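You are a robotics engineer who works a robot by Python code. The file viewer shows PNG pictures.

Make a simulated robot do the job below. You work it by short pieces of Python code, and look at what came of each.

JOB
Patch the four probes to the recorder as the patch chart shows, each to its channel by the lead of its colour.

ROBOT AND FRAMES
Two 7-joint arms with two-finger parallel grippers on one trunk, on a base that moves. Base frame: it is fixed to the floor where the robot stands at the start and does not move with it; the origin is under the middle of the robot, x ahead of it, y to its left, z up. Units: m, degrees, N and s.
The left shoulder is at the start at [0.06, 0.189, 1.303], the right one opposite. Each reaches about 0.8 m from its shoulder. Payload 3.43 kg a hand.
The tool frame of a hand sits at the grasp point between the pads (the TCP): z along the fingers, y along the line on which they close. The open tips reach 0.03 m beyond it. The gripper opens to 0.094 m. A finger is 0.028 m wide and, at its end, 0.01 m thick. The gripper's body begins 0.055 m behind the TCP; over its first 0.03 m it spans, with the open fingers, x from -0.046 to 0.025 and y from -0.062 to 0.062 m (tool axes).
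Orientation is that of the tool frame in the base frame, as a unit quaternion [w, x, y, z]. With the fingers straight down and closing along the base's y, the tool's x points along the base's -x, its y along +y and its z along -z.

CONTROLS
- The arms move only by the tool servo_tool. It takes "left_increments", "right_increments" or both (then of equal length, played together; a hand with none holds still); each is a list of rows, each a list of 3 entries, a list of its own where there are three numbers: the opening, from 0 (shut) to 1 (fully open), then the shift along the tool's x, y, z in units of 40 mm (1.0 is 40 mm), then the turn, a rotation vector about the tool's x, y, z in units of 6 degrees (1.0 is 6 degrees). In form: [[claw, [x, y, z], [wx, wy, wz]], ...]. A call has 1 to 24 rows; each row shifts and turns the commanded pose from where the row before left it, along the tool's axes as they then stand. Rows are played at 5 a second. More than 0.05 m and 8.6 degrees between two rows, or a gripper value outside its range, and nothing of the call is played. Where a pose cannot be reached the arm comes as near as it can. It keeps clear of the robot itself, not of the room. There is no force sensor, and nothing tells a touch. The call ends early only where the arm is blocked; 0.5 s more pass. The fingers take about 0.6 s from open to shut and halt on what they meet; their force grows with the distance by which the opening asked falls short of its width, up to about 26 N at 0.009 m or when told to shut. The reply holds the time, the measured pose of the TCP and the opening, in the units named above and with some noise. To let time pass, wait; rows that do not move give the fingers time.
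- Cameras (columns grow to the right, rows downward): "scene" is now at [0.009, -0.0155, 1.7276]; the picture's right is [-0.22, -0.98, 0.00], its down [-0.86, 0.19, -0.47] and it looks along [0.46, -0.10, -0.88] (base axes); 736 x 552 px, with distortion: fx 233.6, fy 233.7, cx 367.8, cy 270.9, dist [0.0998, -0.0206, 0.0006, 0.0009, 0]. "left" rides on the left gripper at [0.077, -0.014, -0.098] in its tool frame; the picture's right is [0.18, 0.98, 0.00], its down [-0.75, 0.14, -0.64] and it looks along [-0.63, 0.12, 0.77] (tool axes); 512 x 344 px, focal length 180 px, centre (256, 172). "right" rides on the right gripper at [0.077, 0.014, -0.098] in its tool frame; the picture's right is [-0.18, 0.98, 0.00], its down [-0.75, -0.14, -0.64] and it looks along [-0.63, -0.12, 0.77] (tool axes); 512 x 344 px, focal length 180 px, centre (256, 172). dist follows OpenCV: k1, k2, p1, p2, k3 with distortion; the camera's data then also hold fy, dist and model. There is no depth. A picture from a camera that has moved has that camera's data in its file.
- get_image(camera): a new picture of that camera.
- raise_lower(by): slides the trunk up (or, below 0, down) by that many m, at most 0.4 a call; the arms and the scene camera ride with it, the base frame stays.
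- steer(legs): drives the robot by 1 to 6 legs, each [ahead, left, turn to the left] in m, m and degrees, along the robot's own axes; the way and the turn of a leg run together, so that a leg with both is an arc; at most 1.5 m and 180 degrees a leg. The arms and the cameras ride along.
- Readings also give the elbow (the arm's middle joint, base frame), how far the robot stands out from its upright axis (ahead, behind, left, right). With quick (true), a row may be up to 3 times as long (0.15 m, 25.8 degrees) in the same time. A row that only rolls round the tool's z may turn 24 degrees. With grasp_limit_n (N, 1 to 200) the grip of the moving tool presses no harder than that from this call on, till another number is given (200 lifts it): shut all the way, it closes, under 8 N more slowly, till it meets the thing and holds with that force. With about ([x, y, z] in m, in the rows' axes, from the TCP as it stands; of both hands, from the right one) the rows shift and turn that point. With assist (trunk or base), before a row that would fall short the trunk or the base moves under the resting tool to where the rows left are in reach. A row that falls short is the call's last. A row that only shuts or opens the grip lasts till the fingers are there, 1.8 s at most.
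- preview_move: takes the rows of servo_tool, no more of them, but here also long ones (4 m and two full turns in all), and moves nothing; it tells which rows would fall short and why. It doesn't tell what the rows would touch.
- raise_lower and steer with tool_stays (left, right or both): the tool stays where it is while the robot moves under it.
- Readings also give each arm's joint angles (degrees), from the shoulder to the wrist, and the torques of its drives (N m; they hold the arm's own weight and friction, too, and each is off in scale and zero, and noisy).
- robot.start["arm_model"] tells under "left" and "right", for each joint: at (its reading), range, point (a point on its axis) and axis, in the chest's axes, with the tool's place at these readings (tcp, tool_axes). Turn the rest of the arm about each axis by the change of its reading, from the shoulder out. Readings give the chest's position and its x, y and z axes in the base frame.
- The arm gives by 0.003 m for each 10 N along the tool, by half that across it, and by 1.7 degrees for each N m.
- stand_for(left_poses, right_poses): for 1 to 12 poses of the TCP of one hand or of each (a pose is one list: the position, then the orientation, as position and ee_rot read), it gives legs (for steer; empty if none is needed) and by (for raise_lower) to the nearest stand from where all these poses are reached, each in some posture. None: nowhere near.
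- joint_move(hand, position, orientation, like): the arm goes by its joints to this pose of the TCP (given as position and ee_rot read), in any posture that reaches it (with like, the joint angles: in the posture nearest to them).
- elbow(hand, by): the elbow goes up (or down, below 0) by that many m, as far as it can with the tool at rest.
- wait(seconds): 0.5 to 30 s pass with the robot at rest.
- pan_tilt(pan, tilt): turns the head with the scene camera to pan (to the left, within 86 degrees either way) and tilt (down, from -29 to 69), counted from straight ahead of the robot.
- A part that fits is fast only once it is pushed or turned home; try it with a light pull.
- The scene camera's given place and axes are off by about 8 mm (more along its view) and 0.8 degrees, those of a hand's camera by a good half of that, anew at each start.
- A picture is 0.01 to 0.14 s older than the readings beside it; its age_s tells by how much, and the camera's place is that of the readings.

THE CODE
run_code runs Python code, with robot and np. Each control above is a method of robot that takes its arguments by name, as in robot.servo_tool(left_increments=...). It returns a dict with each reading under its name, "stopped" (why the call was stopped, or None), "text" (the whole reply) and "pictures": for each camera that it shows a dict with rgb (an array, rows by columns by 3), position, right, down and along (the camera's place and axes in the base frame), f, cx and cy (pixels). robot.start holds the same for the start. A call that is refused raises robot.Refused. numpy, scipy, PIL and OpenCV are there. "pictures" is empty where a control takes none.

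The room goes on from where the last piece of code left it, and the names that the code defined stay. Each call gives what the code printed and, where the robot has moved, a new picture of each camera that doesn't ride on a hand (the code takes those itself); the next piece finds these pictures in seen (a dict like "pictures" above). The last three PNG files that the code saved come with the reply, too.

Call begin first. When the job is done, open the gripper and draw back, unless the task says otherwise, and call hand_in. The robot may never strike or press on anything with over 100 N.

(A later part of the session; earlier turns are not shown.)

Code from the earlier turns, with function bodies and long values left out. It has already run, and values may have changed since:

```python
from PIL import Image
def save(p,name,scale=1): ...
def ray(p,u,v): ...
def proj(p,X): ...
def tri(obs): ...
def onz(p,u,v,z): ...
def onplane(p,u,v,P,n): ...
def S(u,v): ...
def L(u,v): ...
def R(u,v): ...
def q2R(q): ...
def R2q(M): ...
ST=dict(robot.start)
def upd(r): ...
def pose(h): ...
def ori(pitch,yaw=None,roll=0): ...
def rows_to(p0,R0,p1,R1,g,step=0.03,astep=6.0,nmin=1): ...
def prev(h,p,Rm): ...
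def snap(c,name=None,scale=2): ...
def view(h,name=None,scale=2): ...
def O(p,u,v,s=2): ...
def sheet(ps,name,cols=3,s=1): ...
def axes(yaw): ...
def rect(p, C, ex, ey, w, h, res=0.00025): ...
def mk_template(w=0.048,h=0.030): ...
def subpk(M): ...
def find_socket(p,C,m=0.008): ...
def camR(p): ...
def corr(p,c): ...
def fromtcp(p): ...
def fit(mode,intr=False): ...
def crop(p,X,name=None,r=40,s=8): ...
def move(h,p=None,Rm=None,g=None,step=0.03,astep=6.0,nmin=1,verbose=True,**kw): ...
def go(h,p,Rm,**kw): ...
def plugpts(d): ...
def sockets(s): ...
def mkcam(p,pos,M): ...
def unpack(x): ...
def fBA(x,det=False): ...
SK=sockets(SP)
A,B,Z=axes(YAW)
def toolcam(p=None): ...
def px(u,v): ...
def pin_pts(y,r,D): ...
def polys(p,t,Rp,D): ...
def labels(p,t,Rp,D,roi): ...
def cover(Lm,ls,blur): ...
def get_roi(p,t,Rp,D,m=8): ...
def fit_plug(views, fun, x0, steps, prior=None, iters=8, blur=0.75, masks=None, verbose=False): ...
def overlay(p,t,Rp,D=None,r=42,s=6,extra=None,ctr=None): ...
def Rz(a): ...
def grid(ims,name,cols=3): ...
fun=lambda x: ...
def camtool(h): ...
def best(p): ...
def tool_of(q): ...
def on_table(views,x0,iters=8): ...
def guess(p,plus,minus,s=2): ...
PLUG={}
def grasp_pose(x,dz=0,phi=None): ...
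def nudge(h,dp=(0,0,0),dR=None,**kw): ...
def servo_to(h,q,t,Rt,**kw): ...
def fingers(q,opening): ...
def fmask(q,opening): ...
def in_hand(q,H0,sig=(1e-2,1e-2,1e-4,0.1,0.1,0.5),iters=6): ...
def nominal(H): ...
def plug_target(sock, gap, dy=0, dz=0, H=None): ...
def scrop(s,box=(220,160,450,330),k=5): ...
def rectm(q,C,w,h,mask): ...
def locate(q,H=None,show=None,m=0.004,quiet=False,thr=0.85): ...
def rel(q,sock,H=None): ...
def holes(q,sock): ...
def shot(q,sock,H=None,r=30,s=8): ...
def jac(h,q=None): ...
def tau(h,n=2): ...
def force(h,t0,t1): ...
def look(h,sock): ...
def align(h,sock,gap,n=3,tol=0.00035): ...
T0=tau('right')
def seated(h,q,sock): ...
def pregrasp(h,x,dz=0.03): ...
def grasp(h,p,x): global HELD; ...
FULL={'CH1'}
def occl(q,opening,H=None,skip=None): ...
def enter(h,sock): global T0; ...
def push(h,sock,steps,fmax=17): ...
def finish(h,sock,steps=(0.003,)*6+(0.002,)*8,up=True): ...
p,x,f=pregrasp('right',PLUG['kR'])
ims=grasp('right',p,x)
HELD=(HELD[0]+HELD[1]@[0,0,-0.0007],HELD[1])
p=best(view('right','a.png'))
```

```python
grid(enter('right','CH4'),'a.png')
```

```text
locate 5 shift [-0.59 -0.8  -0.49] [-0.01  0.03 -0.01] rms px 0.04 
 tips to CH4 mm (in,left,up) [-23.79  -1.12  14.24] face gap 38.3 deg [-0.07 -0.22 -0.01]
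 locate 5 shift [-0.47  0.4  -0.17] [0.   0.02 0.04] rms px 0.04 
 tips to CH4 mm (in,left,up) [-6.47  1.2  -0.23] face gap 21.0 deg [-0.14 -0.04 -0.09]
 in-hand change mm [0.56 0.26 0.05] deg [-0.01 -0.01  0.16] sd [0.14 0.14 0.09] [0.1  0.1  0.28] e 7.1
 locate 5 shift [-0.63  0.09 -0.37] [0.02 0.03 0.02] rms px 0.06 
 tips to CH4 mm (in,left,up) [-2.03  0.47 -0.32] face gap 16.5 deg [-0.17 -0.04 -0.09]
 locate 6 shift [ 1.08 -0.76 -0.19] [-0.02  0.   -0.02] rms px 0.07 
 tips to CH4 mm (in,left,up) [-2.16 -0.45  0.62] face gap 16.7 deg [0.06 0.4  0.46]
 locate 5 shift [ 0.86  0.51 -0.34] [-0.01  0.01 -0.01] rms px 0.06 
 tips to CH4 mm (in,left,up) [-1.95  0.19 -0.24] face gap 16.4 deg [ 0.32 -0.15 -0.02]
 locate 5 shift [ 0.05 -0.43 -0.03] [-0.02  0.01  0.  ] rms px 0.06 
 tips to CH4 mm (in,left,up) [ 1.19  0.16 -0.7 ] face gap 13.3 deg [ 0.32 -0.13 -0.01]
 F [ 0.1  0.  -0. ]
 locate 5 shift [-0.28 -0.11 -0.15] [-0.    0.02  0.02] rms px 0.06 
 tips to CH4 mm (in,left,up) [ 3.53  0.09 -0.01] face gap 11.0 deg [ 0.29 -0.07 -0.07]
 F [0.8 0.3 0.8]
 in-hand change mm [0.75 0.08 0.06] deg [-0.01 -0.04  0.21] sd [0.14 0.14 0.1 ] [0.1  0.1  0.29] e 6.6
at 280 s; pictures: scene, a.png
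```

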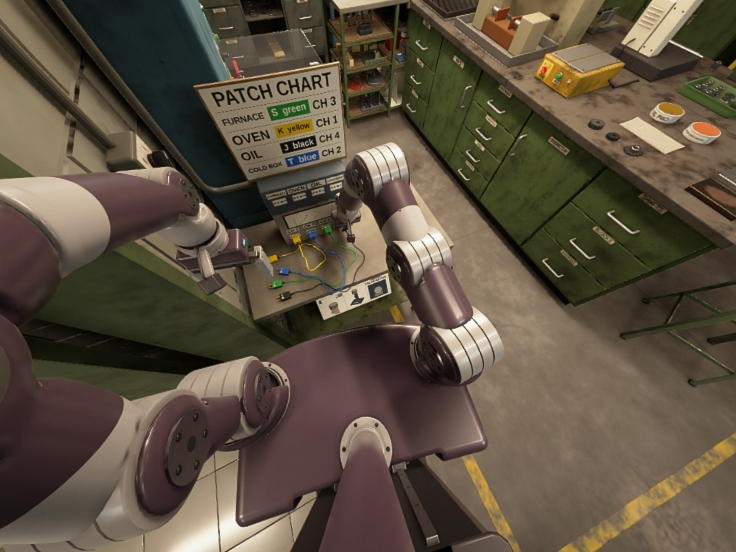

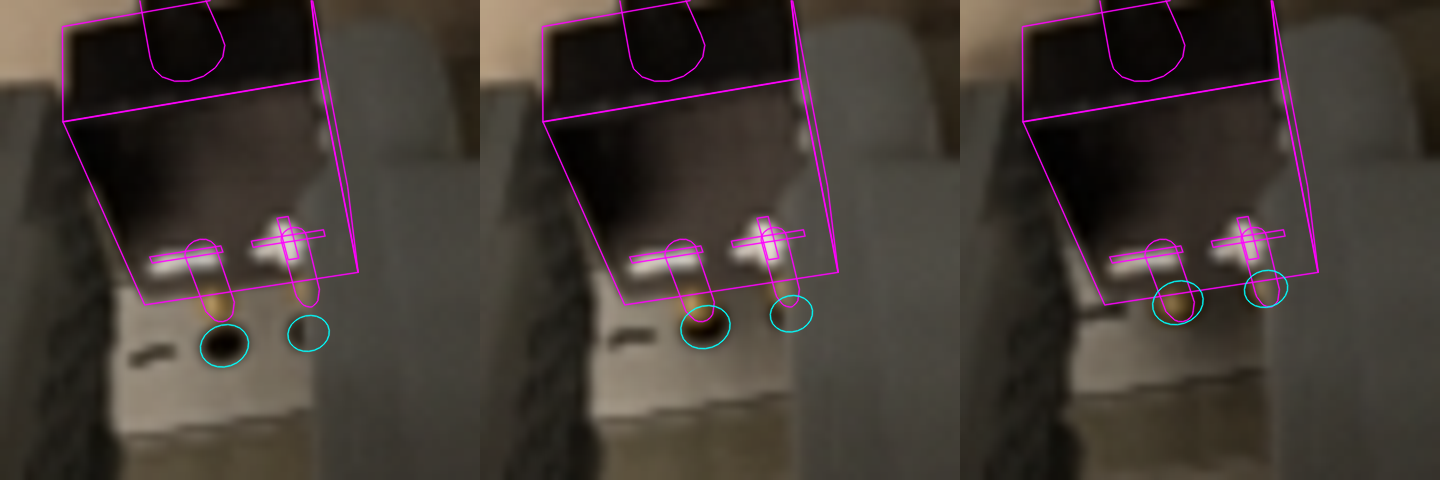

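```python
if finish('right','CH4'):
    go('right',SK['CH4']-A*0.06+Z*0.085-B*0.075,ori(22,25))
    q=locate(best(view('right','a.png'))); grid([seated('right',q,n) for n in('CH4','CH3','CH2','CH1')],'b.png',2)
    Image.fromarray(scrop(snap('scene'),(240,190,400,330),8)).save('c.png')
print(ST['left_joint angles'],ST['left_position'],ST['left_elbow'],ST['chest position'])
```

```text
tips to CH4 mm (in,left,up) [5.45 0.36 0.03] face gap 9.1 deg [-0.03  0.01 -0.16]
   F [3.  0.8 0.9]
 tips to CH4 mm (in,left,up) [8.42 0.35 0.07] face gap 6.1 deg [-0.05 -0.01 -0.11]
   F [3.3 0.4 1.3]
 tips to CH4 mm (in,left,up) [9.75 0.25 0.06] face gap 4.8 deg [-0.01  0.02 -0.15]
   F [ 6.9 -0.4 -1. ]
 tips to CH4 mm (in,left,up) [12.74 -0.07 -0.14] face gap 1.8 deg [ 0.04  0.03 -0.03]
   F [ 5.9 -0.3 -0.4]
 tips to CH4 mm (in,left,up) [14.62 -0.08 -0.17] face gap -0.1 deg [-0.05  0.26 -0.06]
   F [8.9 0.1 0.5]
 tips to CH4 mm (in,left,up) [14.92 -0.   -0.52] face gap -0.4 deg [0.04 0.44 0.02]
   F [12.  -0.8  0.9]
 tips to CH4 mm (in,left,up) [14.8  -0.03 -0.75] face gap -0.3 deg [-0.    0.95 -0.03]
   F [14.7 -0.5  3.3]
 tips to CH4 mm (in,left,up) [14.79 -0.06 -0.94] face gap -0.3 deg [ 0.    0.99 -0.  ]
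   F [16.4 -1.3  1.3]
light pull
 tips to CH4 mm (in,left,up) [14.57 -0.14 -0.68] face gap -0.1 deg [-0.04 -0.13 -0.14]
   F [-0.3  1.1  1.7]
 tips to CH4 mm (in,left,up) [14.81 -0.   -0.98] face gap -0.3 deg [ 0.01  0.71 -0.07]
   F [10.3  0.3  2.5]
 in-hand change mm [0.96 0.07 0.04] deg [-0.01 -0.02  0.05] sd [0.19 0.19 0.1 ] [0.1  0.1  0.35] e 5.9
right at [ 0.5899 -0.1402  0.9513] err mm [ 3.4 -0.7 -0.2] deg [ 0.1  -0.32  0.31] open 0.0363 q [-2.0, 59.9, -12.5, 98.5, 33.2, 15.8, -53.9]
 locate 6 shift [ 0.52  0.24 -0.42] [-0.05 -0.06  0.01] rms px 0.12 
 seated CH4 mm (in,left,up) [ 0.67  0.05 -0.  ] [ 0.  -0.3  0.1] e 6.5
 seated CH3 mm (in,left,up) [-0.21  0.06 -0.  ] [-0.  -0.1  1.1] e 6.5
 seated CH2 mm (in,left,up) [-0.03  0.25  0.05] [ 0.3 -0.7  0.8] e 7.1
 seated CH1 mm (in,left,up) [-0.2   0.05 -0.01] [ 1.2 -1.   0. ] e 7.3
[0.2, -16.1, 18.0, 123.8, -0.2, 53.9, 0.0] [0.2991, 0.1879, 1.1588] [0.0591, 0.1913, 1.4949] [0.0004, -0.0006, 1.1846]
at 302 s; pictures: scene, a.png, b.png, c.png
```

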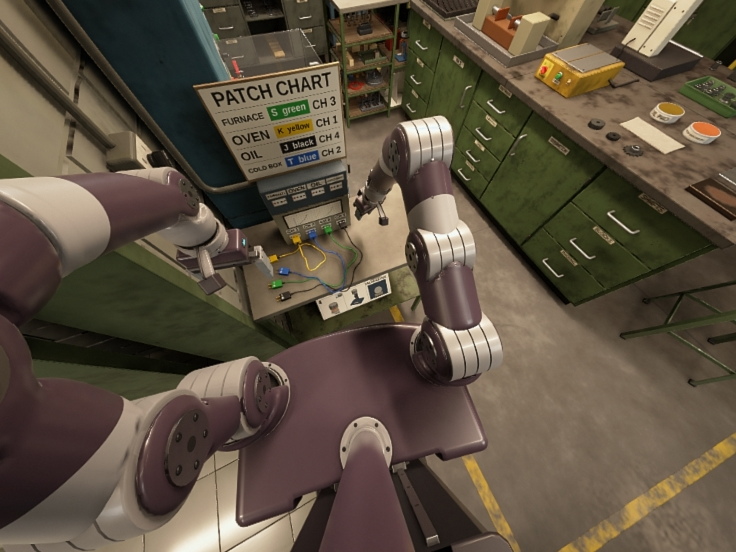

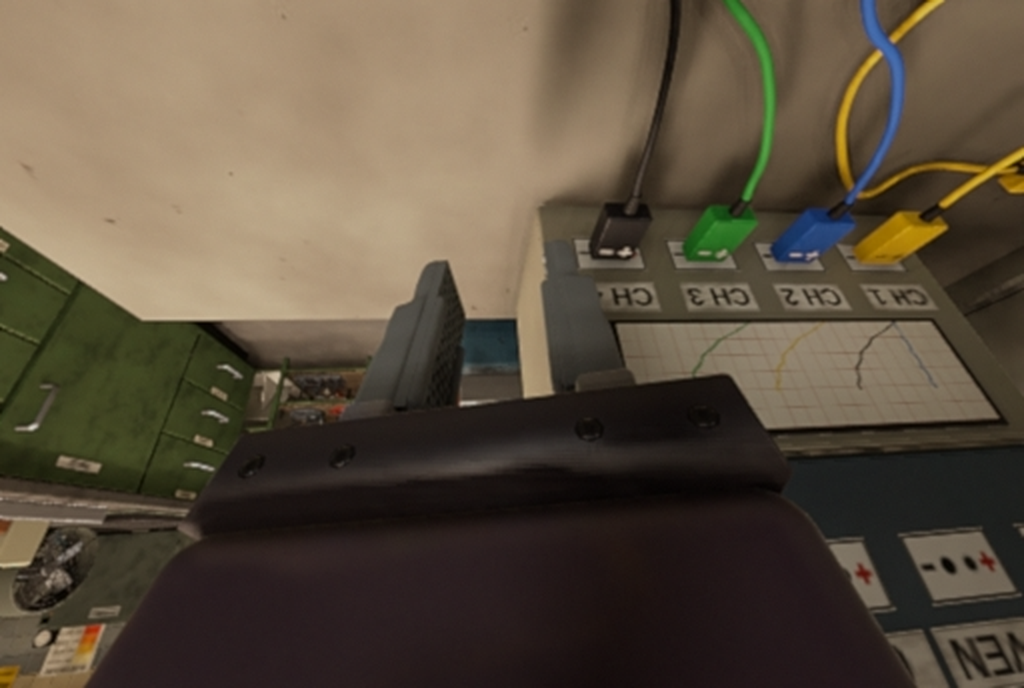

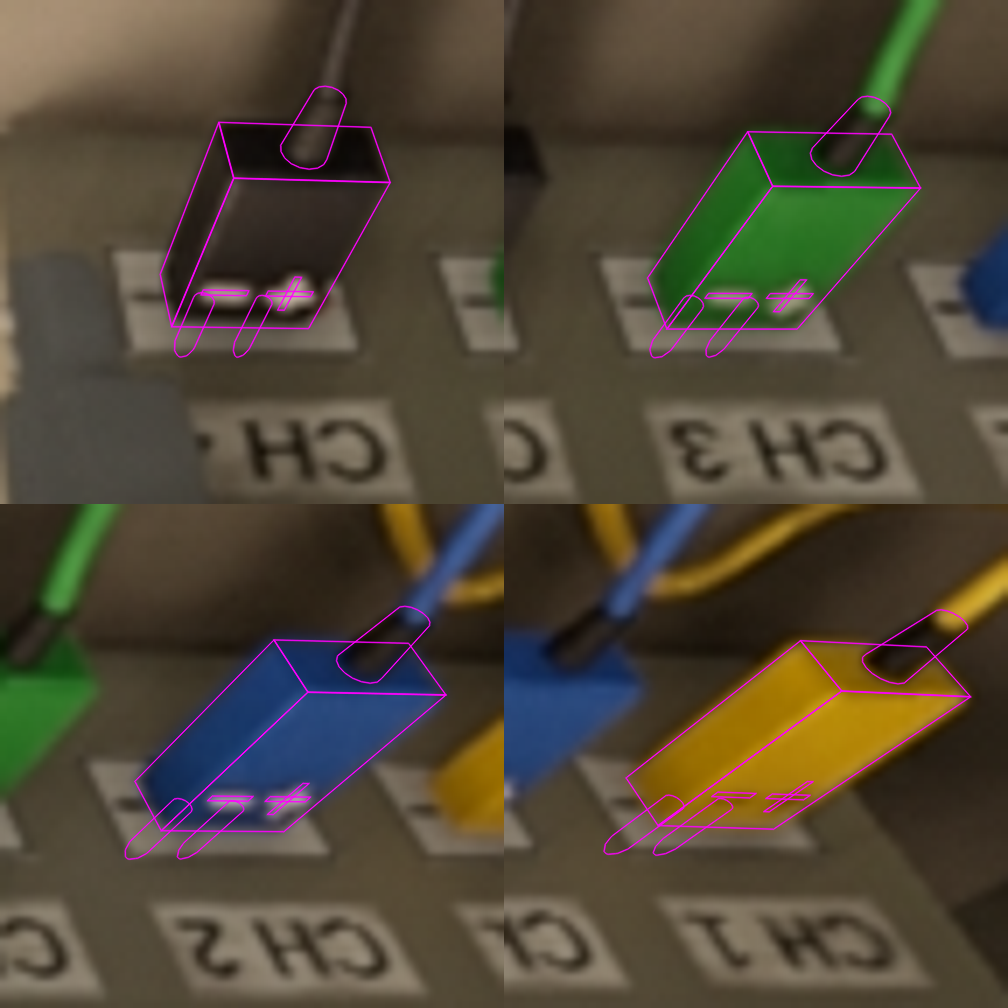

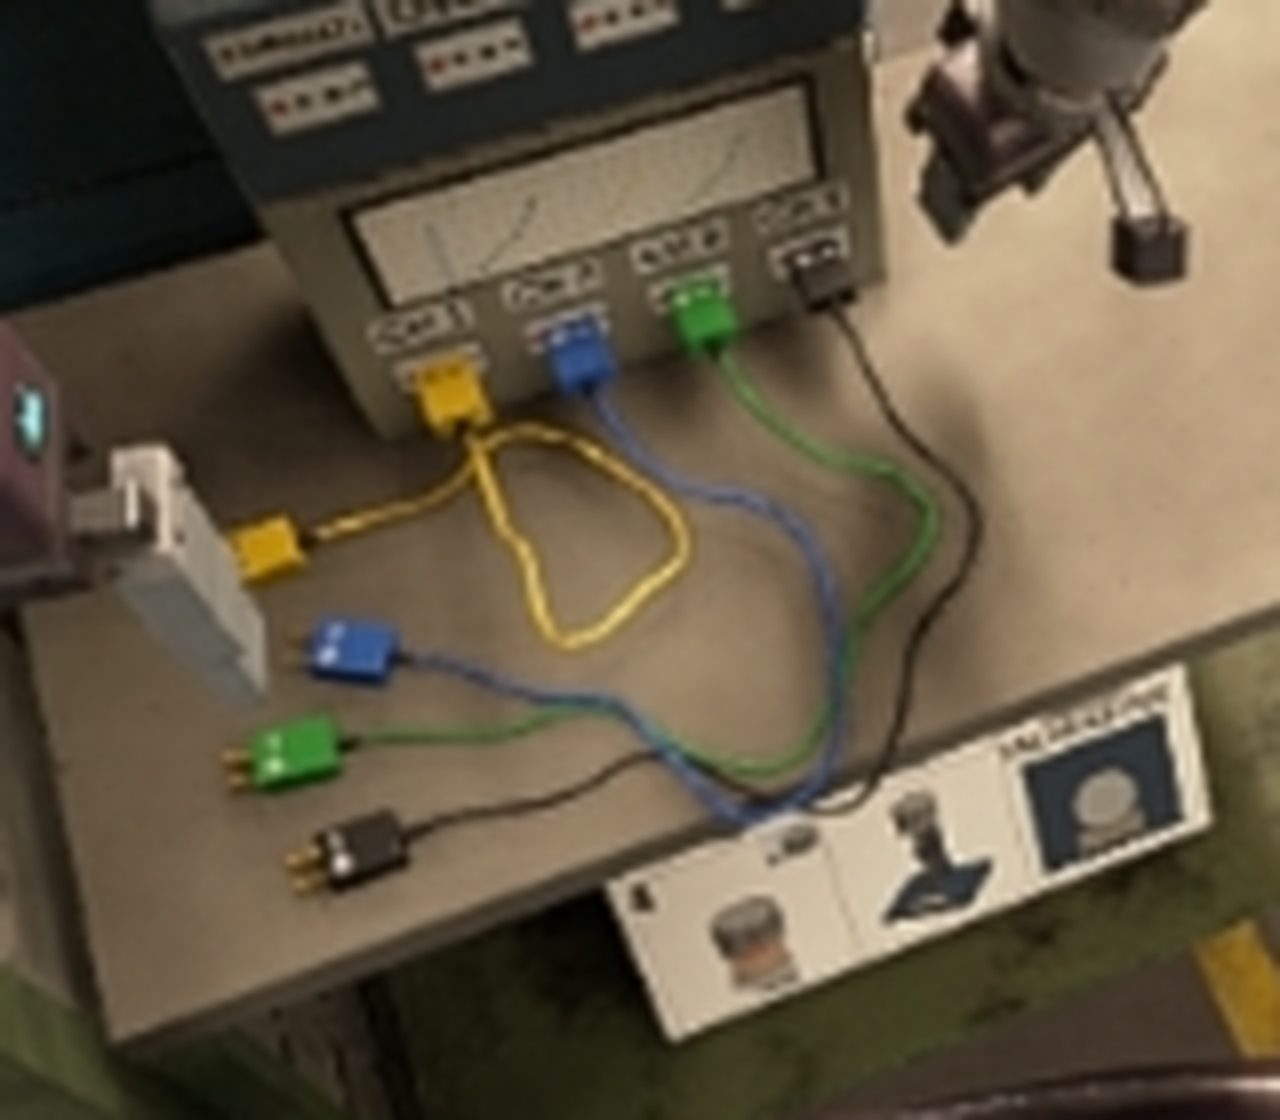

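```python
for pp_,o in (([0.34,0.2,1.33],ori(30,0)),([0.36,0.2,1.40],ori(50,0)),([0.32,0.2,1.30],ori(15,0))):
    print(pp_,prev('left',pp_,o))
def st(poses): 
    return robot.stand_for(right_poses=[list(map(float,p))+R2q(Rm) for p,Rm in poses])['text']
picks=[grasp_pose([0.545,0.24,100]),grasp_pose([0.48,0.21,90]),grasp_pose([0.43,0.235,100]),grasp_pose([0.375,0.21,100])]
ups=[plug_target(n,-0.01) for n in('FURNACE','OVEN','OIL','COLD')]
print(st(picks)); print(st(ups)); print(st(picks+ups))
```

```text
[0.34, 0.2, 1.33] left hand would fall short: row 2, 3 (row 2: joint 6 at its end (1 is at the shoulder); short by 0.023 m and 4.0 degrees; the last pose is in reach with the trunk moved by 0.05 m; with assist the robot looks for a place from which the rows are in reach)
[0.36, 0.2, 1.4] every row is in reach
[0.32, 0.2, 1.3] left hand would fall short: row 1, 2, 3 (row 1: joint 6 at its end (1 is at the shoulder); short by 0.022 m and 2.0 degrees; the last pose is in reach with the trunk moved by 0.1 m; with assist the robot looks for a place from which the rows are in reach)
legs: [[0.075, 0.075, 0.0], [0.0, 0.0, 15.0]]
by: 0.0
legs: [[0.075, 0.0, 0.0]]
by: 0.0
legs: [[0.075, 0.075, 0.0], [0.0, 0.0, 15.0]]
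by: 0.0
at 302 s; pictures: scene
```

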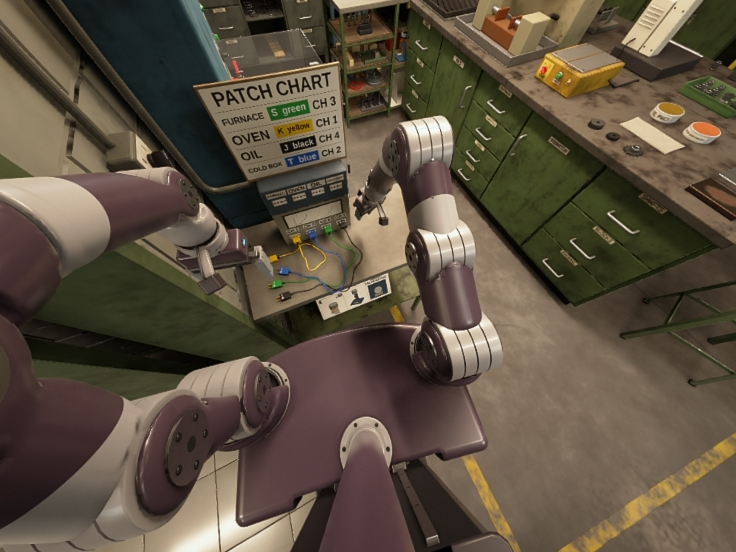

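```python
go('left',[0.36,0.2,1.40],ori(50,0))
go('right',[0.50,-0.08,1.0],ori(22,20))
for p_,R_ in picks+ups: print(p_,prev('right',p_,R_))
```

```text
left at [0.357  0.199  1.3989] err mm [-3.  -1.  -1.1] deg [ 0.26 -0.05 -0.01] open 0.0939 q [3.9, -18.8, -22.0, 127.1, 4.1, 43.6, -5.6]
right at [ 0.5024 -0.0794  0.9986] err mm [ 2.4  0.6 -1.4] deg [-0.23 -0.29  0.13] open 0.0363 q [-12.6, 43.0, -9.7, 119.8, 28.6, 5.5, -35.6]
[0.5504 0.2095 0.859 ] right hand would fall short: row 10 (row 10: joint 6 at its end (1 is at the shoulder); short by 0.022 m and 5.0 degrees; no clear posture reaches the last pose from here; it does with the base 0.1 m ahead and 0.0 to the left; it does with the tool turned by [5.0, -27.0, -11.0] degrees about the base axes; with assist the robot looks for a place from which the rows are in reach)
[0.48  0.179 0.859] every row is in reach
[0.4354 0.2045 0.859 ] every row is in reach
[0.3804 0.1795 0.859 ] every row is in reach
[0.578  0.1237 1.0727] every row is in reach
[0.5888 0.0628 1.0727] every row is in reach
[0.5997 0.0019 1.0727] every row is in reach
[ 0.6106 -0.059   1.0727] every row is in reach
at 306 s; pictures: scene
```

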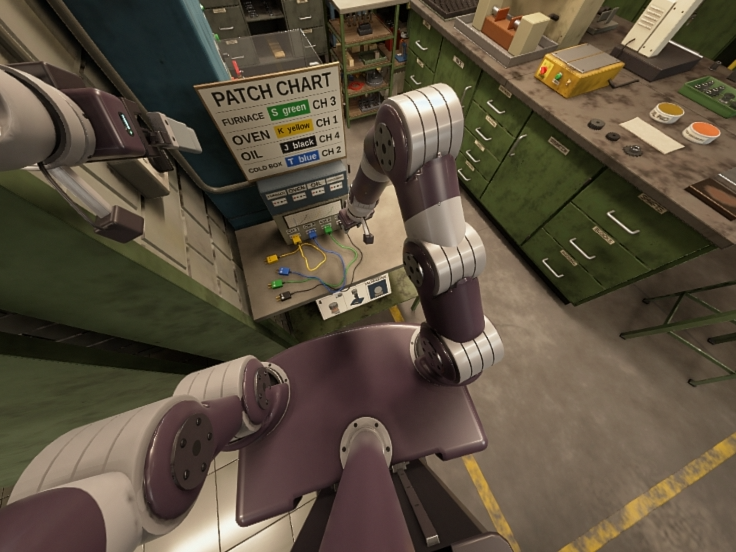

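```python
go('right',[0.46,0.08,0.98],ori(22,60))
go('right',[0.45,0.17,0.94],ori(18,95))
pL=best(view('right','a.png'))
```

```text
right at [0.4613 0.0837 0.9797] err mm [ 1.3  3.7 -0.3] deg [-0.45 -0.13  0.32] open 0.0363 q [-29.6, 46.8, -3.8, 106.5, 43.2, 15.5, -71.1]
right at [0.4526 0.1713 0.937 ] err mm [ 2.6  1.3 -3. ] deg [-0.15 -0.09  0.16] open 0.0363 q [-36.8, 63.3, -7.1, 83.3, 27.8, 34.0, -80.6]
at 310 s; pictures: scene, a.png
```

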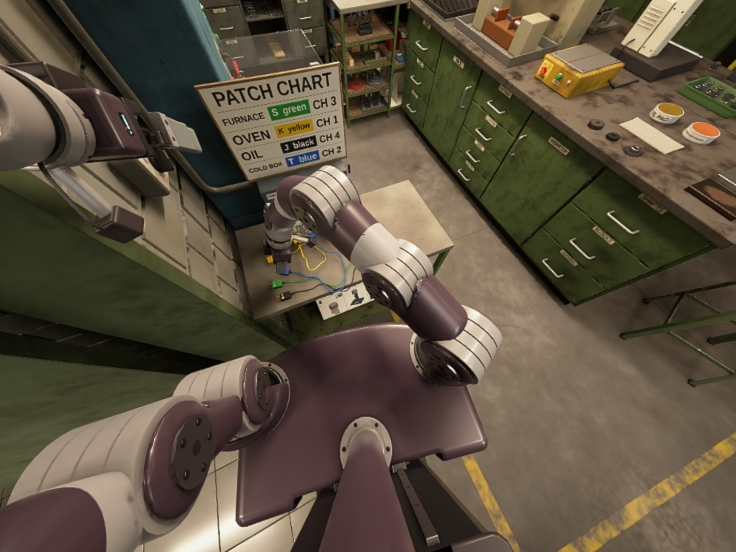

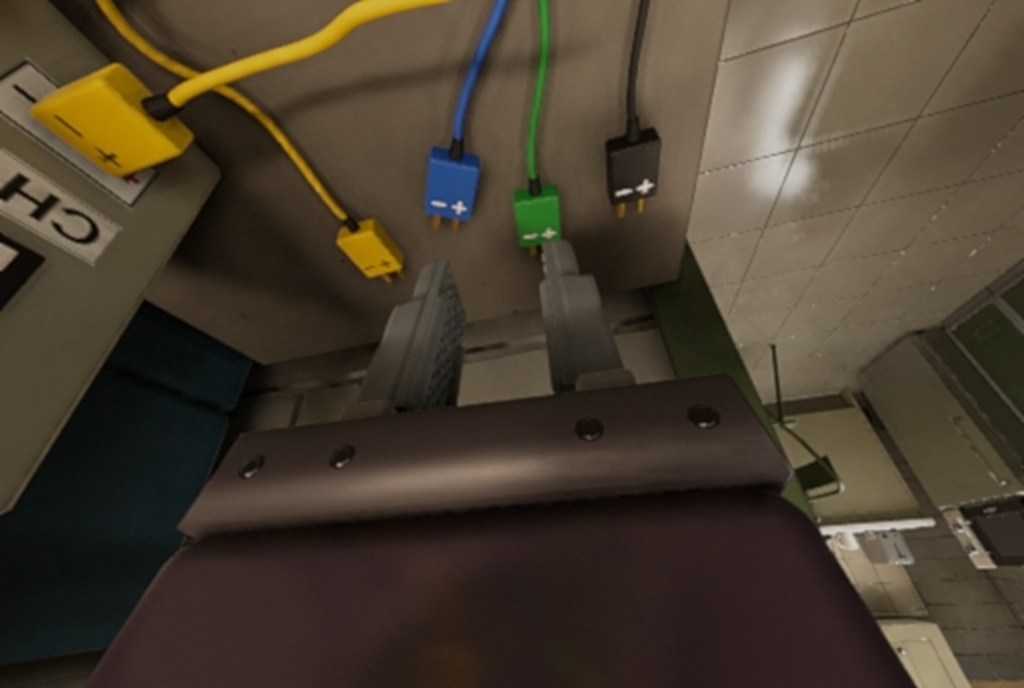

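```python
ims=[]
for nm,(a,b,y0) in dict(yL=((385,261),(370,266),105),bL=((459,208),(439,204),78),gL=((549,234),(531,236),97),kL=((644,187),(623,191),97)).items():
    g=guess(pL,a,b); g[2]=y0
    x,e,f=on_table([pL],g,10); PLUG[nm]=x; print(nm,x,e,'A,B',x[:2]@A[:2]-SK['CH1']@A,x[:2]@B[:2]); ims.append(overlay(pL,*f,r=30,s=6))
p,x,f=pregrasp('right',PLUG['bL']); ims.append(overlay(p,*f,r=30,s=6)); grid(ims,'b.png',3); save(p,'a.png',2)
```

```text
yL [  0.534    0.2421 101.085    0.8298] 5.929097161195989 A,B -0.044570247203386426 0.1444531521324632
bL [ 0.4823  0.2034 69.8567  0.8298] 5.417892971625897 A,B -0.10228405875626112 0.11546766695450511
gL [ 0.4286  0.2314 93.0658  0.8298] 6.082512682930438 A,B -0.15016634384691036 0.15243741344199851
kL [  0.3744   0.2063 100.2595   0.8298] 5.200250480735078 A,B -0.20799636954893125 0.1373113120038316
right at [0.4731 0.174  0.8857] err mm [ 1.5 -0.3 -3.3] deg [-0.47  0.04 -0.11] open 0.0343 q [-37.0, 67.8, -3.9, 82.5, 37.7, 18.9, -67.1]
[ 0.4812  0.202  68.5235  0.8298] 6.061370373395397
at 312 s; pictures: scene, b.png, a.png
```

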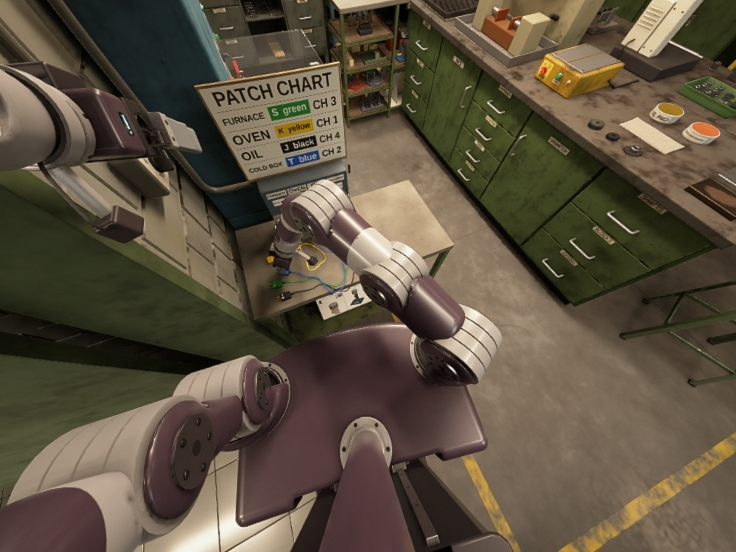

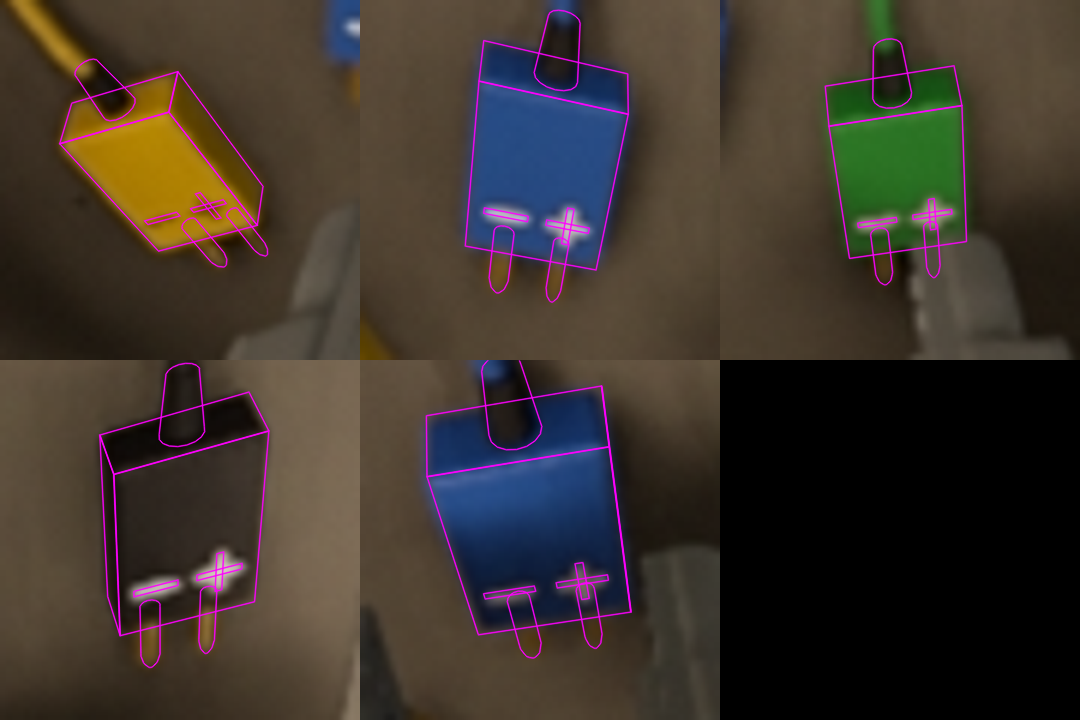

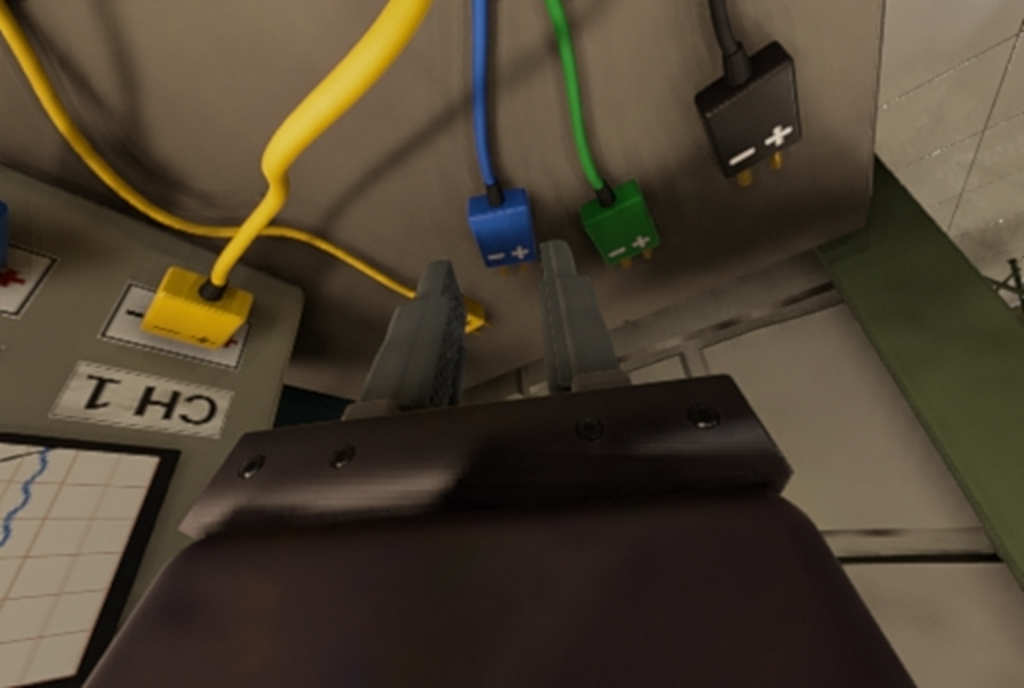

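```python
ims=grasp('right',p,x); grid(ims,'b.png')
HELD=nominal(HELD); HELD=(HELD[0]+HELD[1]@[0,0,-0.0005],HELD[1])
go('right',[0.47,0.15,0.98],ori(22,55),step=0.015)
p=best(view('right','a.png')); _=in_hand(p,HELD)
print(prev('right',*plug_target('OVEN',0.07,dz=-0.02)))
```

```text
[ 0.4822  0.2041 67.6023  0.8298] e 5.8 plug in tool [-0.0143  0.0002  0.0522] [0.4705 0.1734 0.8729]
[ 0.4821  0.2033 68.7885  0.8298] e 4.8 plug in tool [-0.0173  0.0002  0.0388] [0.4707 0.1749 0.8592]
right at [0.4702 0.1744 0.8597] err mm [ 1.8 -1.1 -0.9] deg [-0.28  0.06  0.15] open 0.0249 q [-37.5, 70.6, -2.0, 80.4, 44.1, 15.9, -71.2]
z 0.8591993419597395 0.8591186250862116
 in-hand change mm [1.16 0.37 0.  ] deg [-0.   -0.    0.12] sd [0.19 0.22 0.1 ] [0.1  0.1  0.38] e 4.9
 in-hand change mm [-0.05  0.05  0.02] deg [-0.    0.01  0.19] sd [0.2  0.22 0.1 ] [0.1  0.1  0.38] e 4.5
[-0.0183  0.0004  0.0391] 0.0249
right at [0.4719 0.1501 0.9781] err mm [ 1.9  0.1 -1.9] deg [-0.06 -0.09 -0.22] open 0.0249 q [-36.8, 52.6, -5.2, 95.1, 22.7, 17.7, -38.6]
 in-hand change mm [0.68 0.11 0.05] deg [-0.01 -0.02  0.33] sd [0.15 0.14 0.1 ] [0.1  0.1  0.26] e 5.9
every row is in reach
at 320 s; pictures: scene, b.png, a.png
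```

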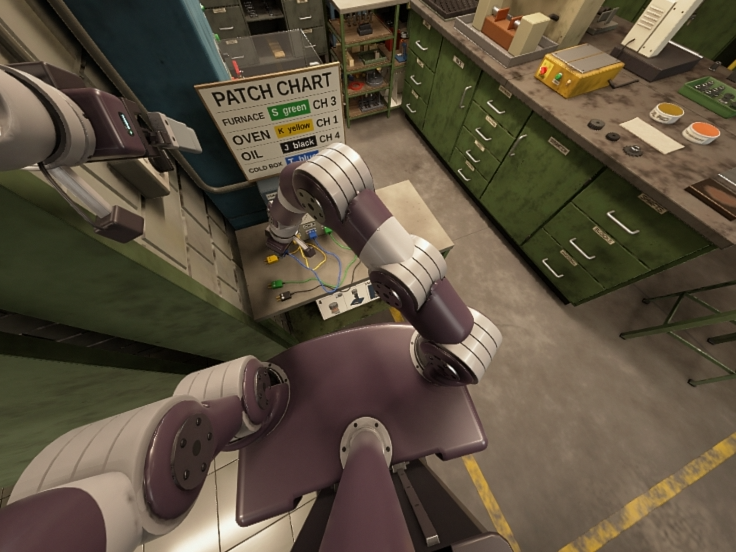

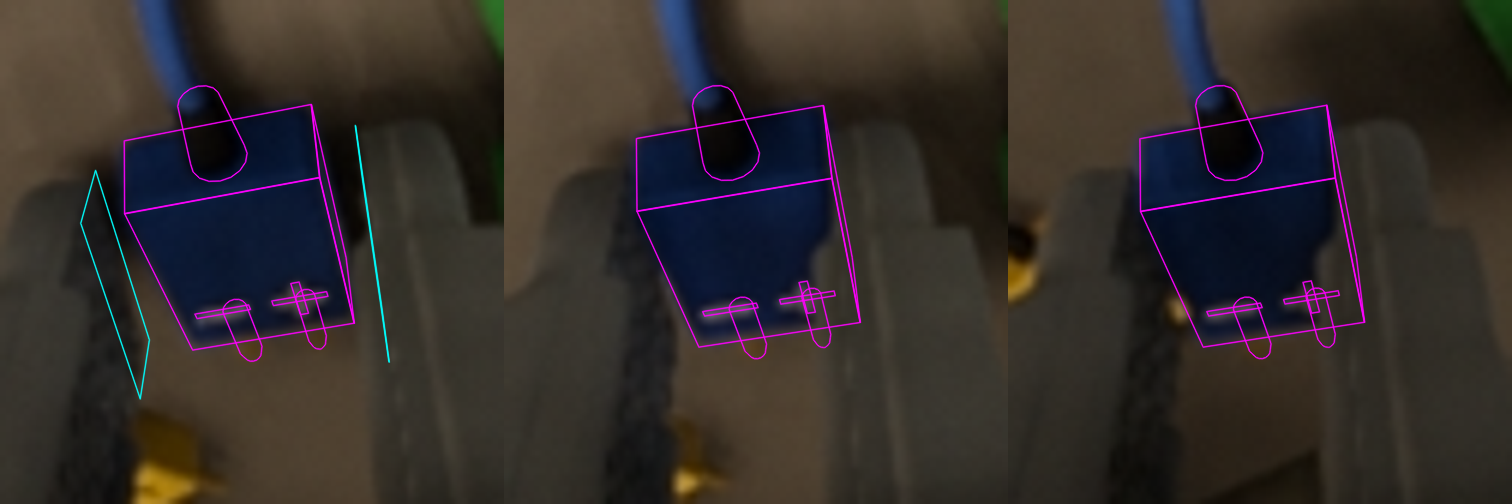

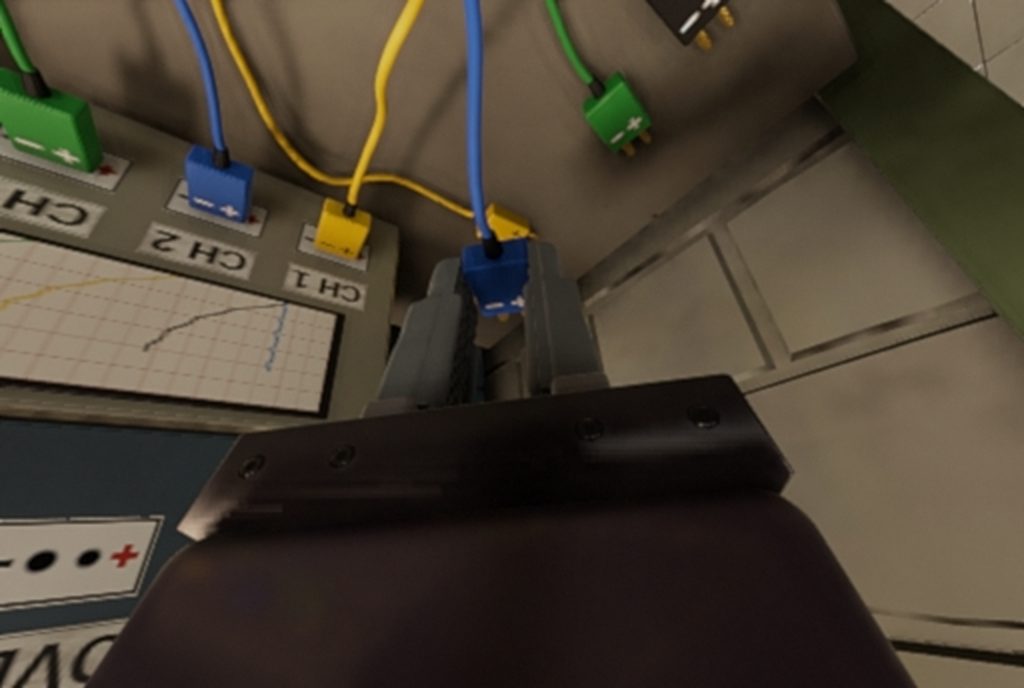

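```python
go('right',*plug_target('OVEN',0.07,dz=-0.02),step=0.02)
go('right',*plug_target('COLD',0.04,dz=0.01),step=0.02)
p=best(view('right','a.png')); Image.fromarray(scrop(snap('scene'),(240,170,400,330),7)).save('c.png')
```

```text
right at [0.5133 0.0503 1.0499] err mm [ 2.9  1.5 -1. ] deg [-0.47 -0.11  0.07] open 0.0248 q [-31.0, 42.0, -6.5, 100.7, -19.9, 24.4, 37.7]
right at [ 0.5644 -0.0673  1.0788] err mm [ 2.7  0.4 -2.1] deg [-0.36 -0.1   0.1 ] open 0.0248 q [-14.3, 39.7, -7.3, 99.2, -4.3, 26.5, 7.5]
at 324 s; pictures: scene, a.png, c.png
```

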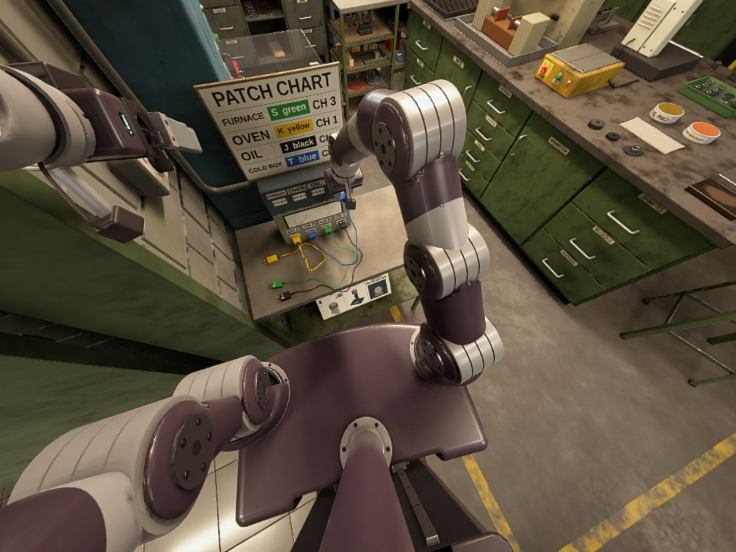

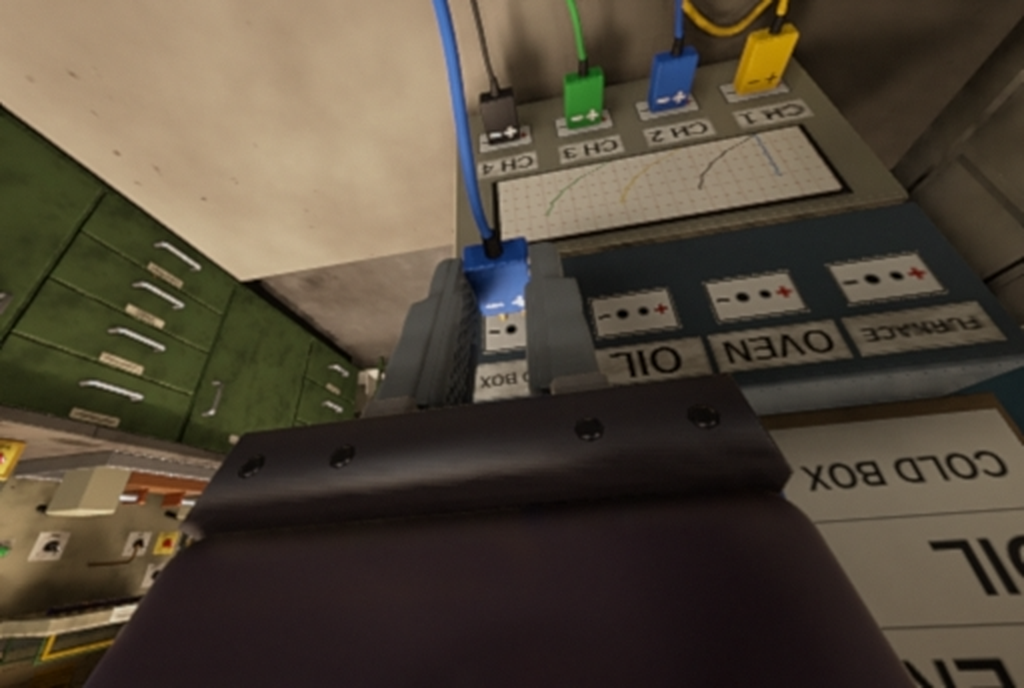

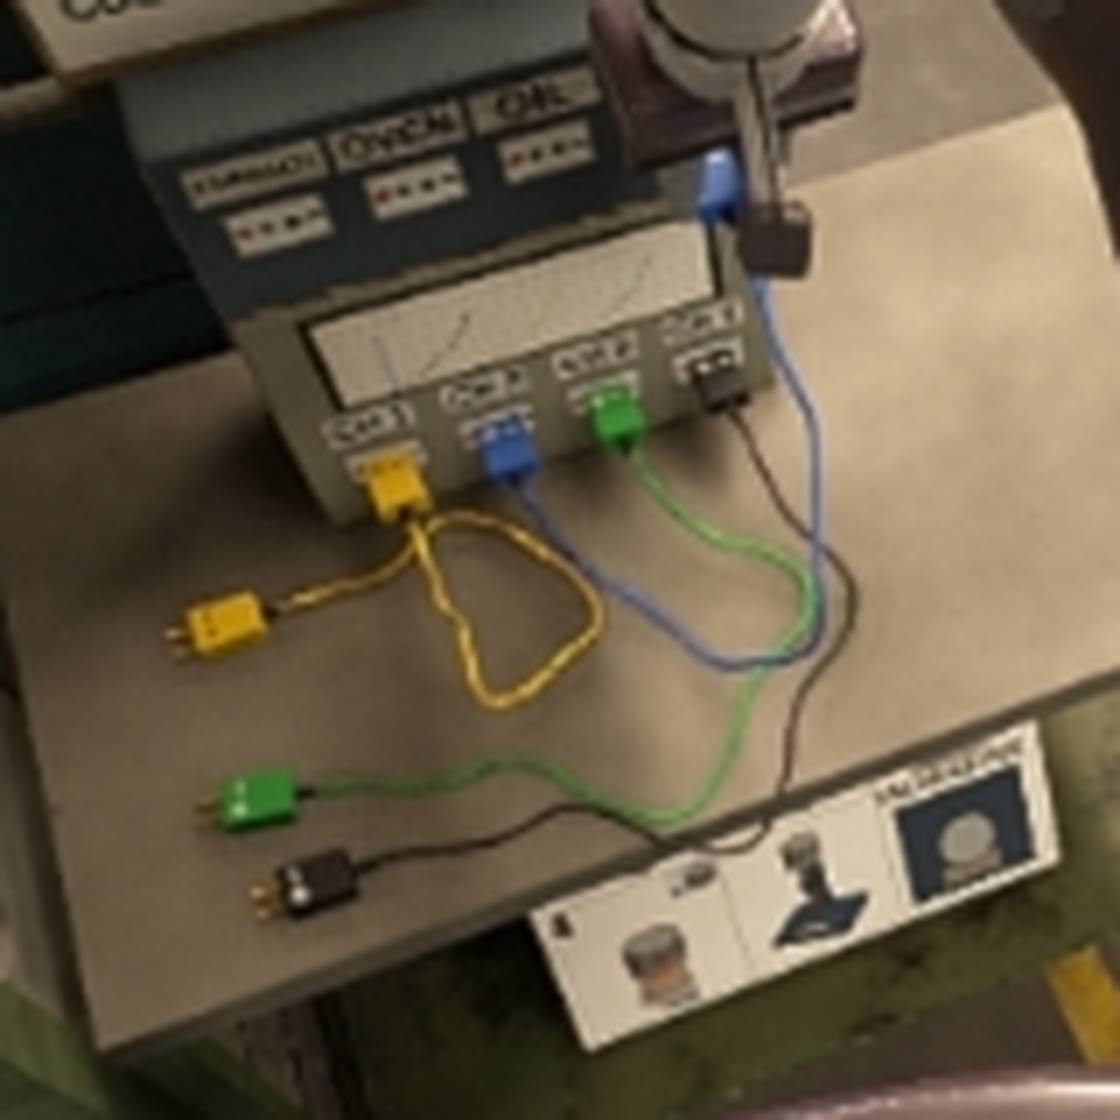

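```python
grid(enter('right','COLD'),'a.png')
```

```text
locate 14 shift [ 0.12 -0.87 -1.04] [ 0.02 -0.    0.03] rms px 0.07 
 tips to COLD mm (in,left,up) [-22.78  -0.24   6.97] face gap 37.3 deg [-0.35  0.04  0.07]
 locate 15 shift [-0.55 -0.57 -1.19] [-0.05 -0.06  0.03] rms px 0.10 
 tips to COLD mm (in,left,up) [-7.76 -0.21  1.43] face gap 22.3 deg [ 0.13 -0.09  0.06]
 in-hand change mm [-0.    0.03  0.05] deg [-0.02 -0.02 -0.03] sd [0.17 0.12 0.1 ] [0.1  0.1  0.26] e 8.0
 locate 13 shift [-0.33 -0.12 -0.26] [-0.02 -0.04  0.01] rms px 0.08 
 tips to COLD mm (in,left,up) [-2.4   0.05  0.64] face gap 16.9 deg [ 0.14 -0.1   0.07]
 locate 13 shift [ 0.14 -1.23 -0.7 ] [-0.03 -0.03  0.03] rms px 0.09 
 tips to COLD mm (in,left,up) [-1.43  0.23  0.62] face gap 15.9 deg [ 0.13 -0.09  0.03]
 locate 15 shift [ 0.11 -1.13 -1.07] [ 0.02 -0.    0.05] rms px 0.11 
 tips to COLD mm (in,left,up) [-1.63 -0.23  0.44] face gap 16.1 deg [-0.36  0.17  0.03]
 locate 12 shift [ 0.27 -0.15  0.06] [ 0.1  -0.03  0.04] rms px 0.09 
 tips to COLD mm (in,left,up) [1.32 0.15 0.23] face gap 13.2 deg [-0.36  0.18  0.04]
 F [-0.1 -0.   0.3]
 locate 14 shift [-0.39 -0.95 -0.3 ] [0.06 0.04 0.01] rms px 0.09 
 tips to COLD mm (in,left,up) [ 3.77 -0.48  0.1 ] face gap 10.7 deg [-0.37  0.26  0.03]
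 F [1.3 0.1 1.1]
 in-hand change mm [0.43 0.05 0.03] deg [-0.02 -0.02  0.34] sd [0.15 0.14 0.1 ] [0.1  0.1  0.28] e 8.5
at 336 s; pictures: scene, a.png
```

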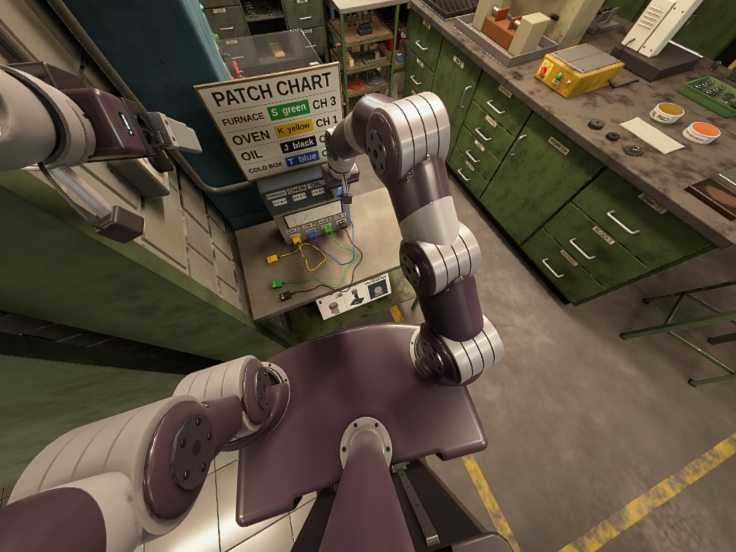

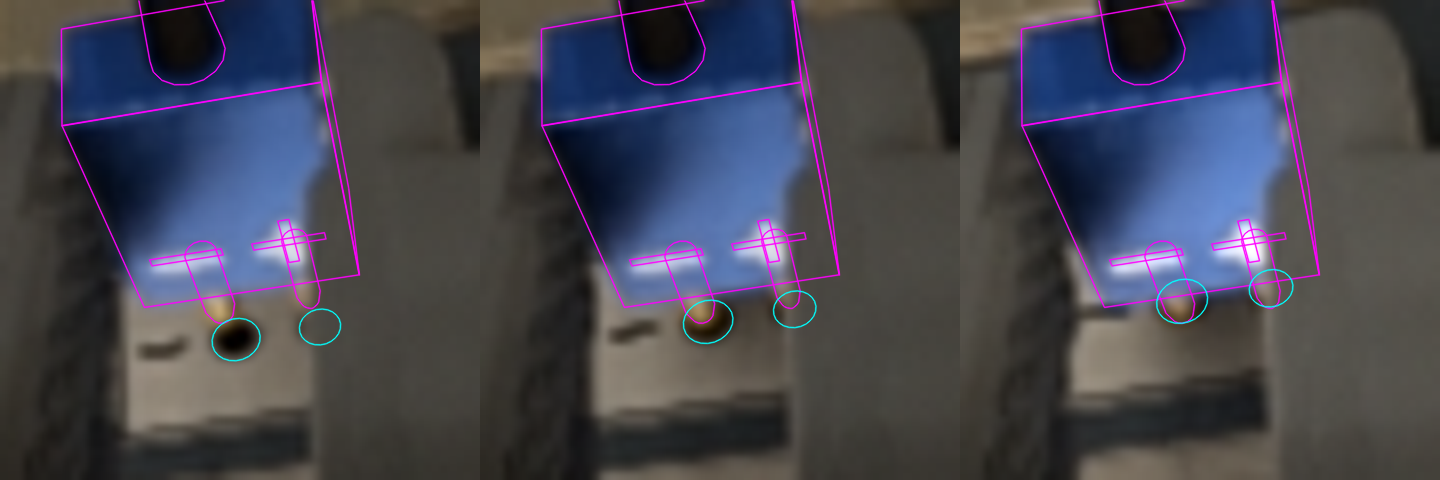

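```python
if finish('right','COLD'):
    go('right',SK['OIL']-A*0.06+Z*0.075+B*0.02,ori(22,5))
    q=locate(best(view('right','a.png'))); grid([seated('right',q,n) for n in('COLD',)],'b.png',1)
```

```text
tips to COLD mm (in,left,up) [ 6.79 -0.21  0.06] face gap 7.7 deg [-0.38  0.13  0.03]
   F [ 1.3  0.4 -1.3]
 tips to COLD mm (in,left,up) [ 8.24 -0.14  0.1 ] face gap 6.3 deg [-0.43  0.4   0.03]
   F [2.7 0.4 0.6]
 tips to COLD mm (in,left,up) [ 9.81 -0.33  0.05] face gap 4.7 deg [-0.37  0.54  0.1 ]
   F [ 6.3 -0.6 -0.9]
 tips to COLD mm (in,left,up) [10.76 -0.39  0.04] face gap 3.7 deg [-0.41  0.71  0.05]
   F [ 8.5  0.3 -0.4]
 tips to COLD mm (in,left,up) [14.74 -0.29 -0.02] face gap -0.2 deg [-0.42  0.68  0.03]
   F [ 7.3  0.1 -0.2]
 tips to COLD mm (in,left,up) [14.74 -0.31 -0.11] face gap -0.2 deg [-0.34  1.02 -0.04]
   F [12.7 -1.   0.4]
 tips to COLD mm (in,left,up) [14.8  -0.31 -0.15] face gap -0.3 deg [-0.32  1.06 -0.2 ]
   F [14.5 -0.4  0.6]
 tips to COLD mm (in,left,up) [14.72 -0.23 -0.37] face gap -0.2 deg [-0.33  1.39 -0.22]
   F [18.4 -0.2  1. ]
light pull
 tips to COLD mm (in,left,up) [14.83 -0.19 -0.23] face gap -0.3 deg [-0.33 -0.15 -0.15]
   F [-2.4 -0.1 -1.9]
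 tips to COLD mm (in,left,up) [14.92 -0.16 -0.35] face gap -0.4 deg [-0.31  0.62 -0.06]
   F [ 7.6 -0.6 -0.5]
 in-hand change mm [0.48 0.16 0.05] deg [-0.01 -0.04  0.32] sd [0.18 0.18 0.1 ] [0.1  0.1  0.32] e 6.7
right at [0.5619 0.0169 1.1146] err mm [ 3.1  2.  -1.5] deg [-0.53 -0.19  0.15] open 0.0359 q [-25.2, 41.4, -8.8, 89.2, -12.8, 37.9, 28.7]
 locate 10 shift [-0.54 -0.32 -0.06] [-0.01 -0.08  0.01] rms px 0.06 
 seated COLD mm (in,left,up) [ 0.68 -0.36  0.03] [ 0.2 -1.   0.5] e 8.0
at 358 s; pictures: scene, a.png, b.png
```

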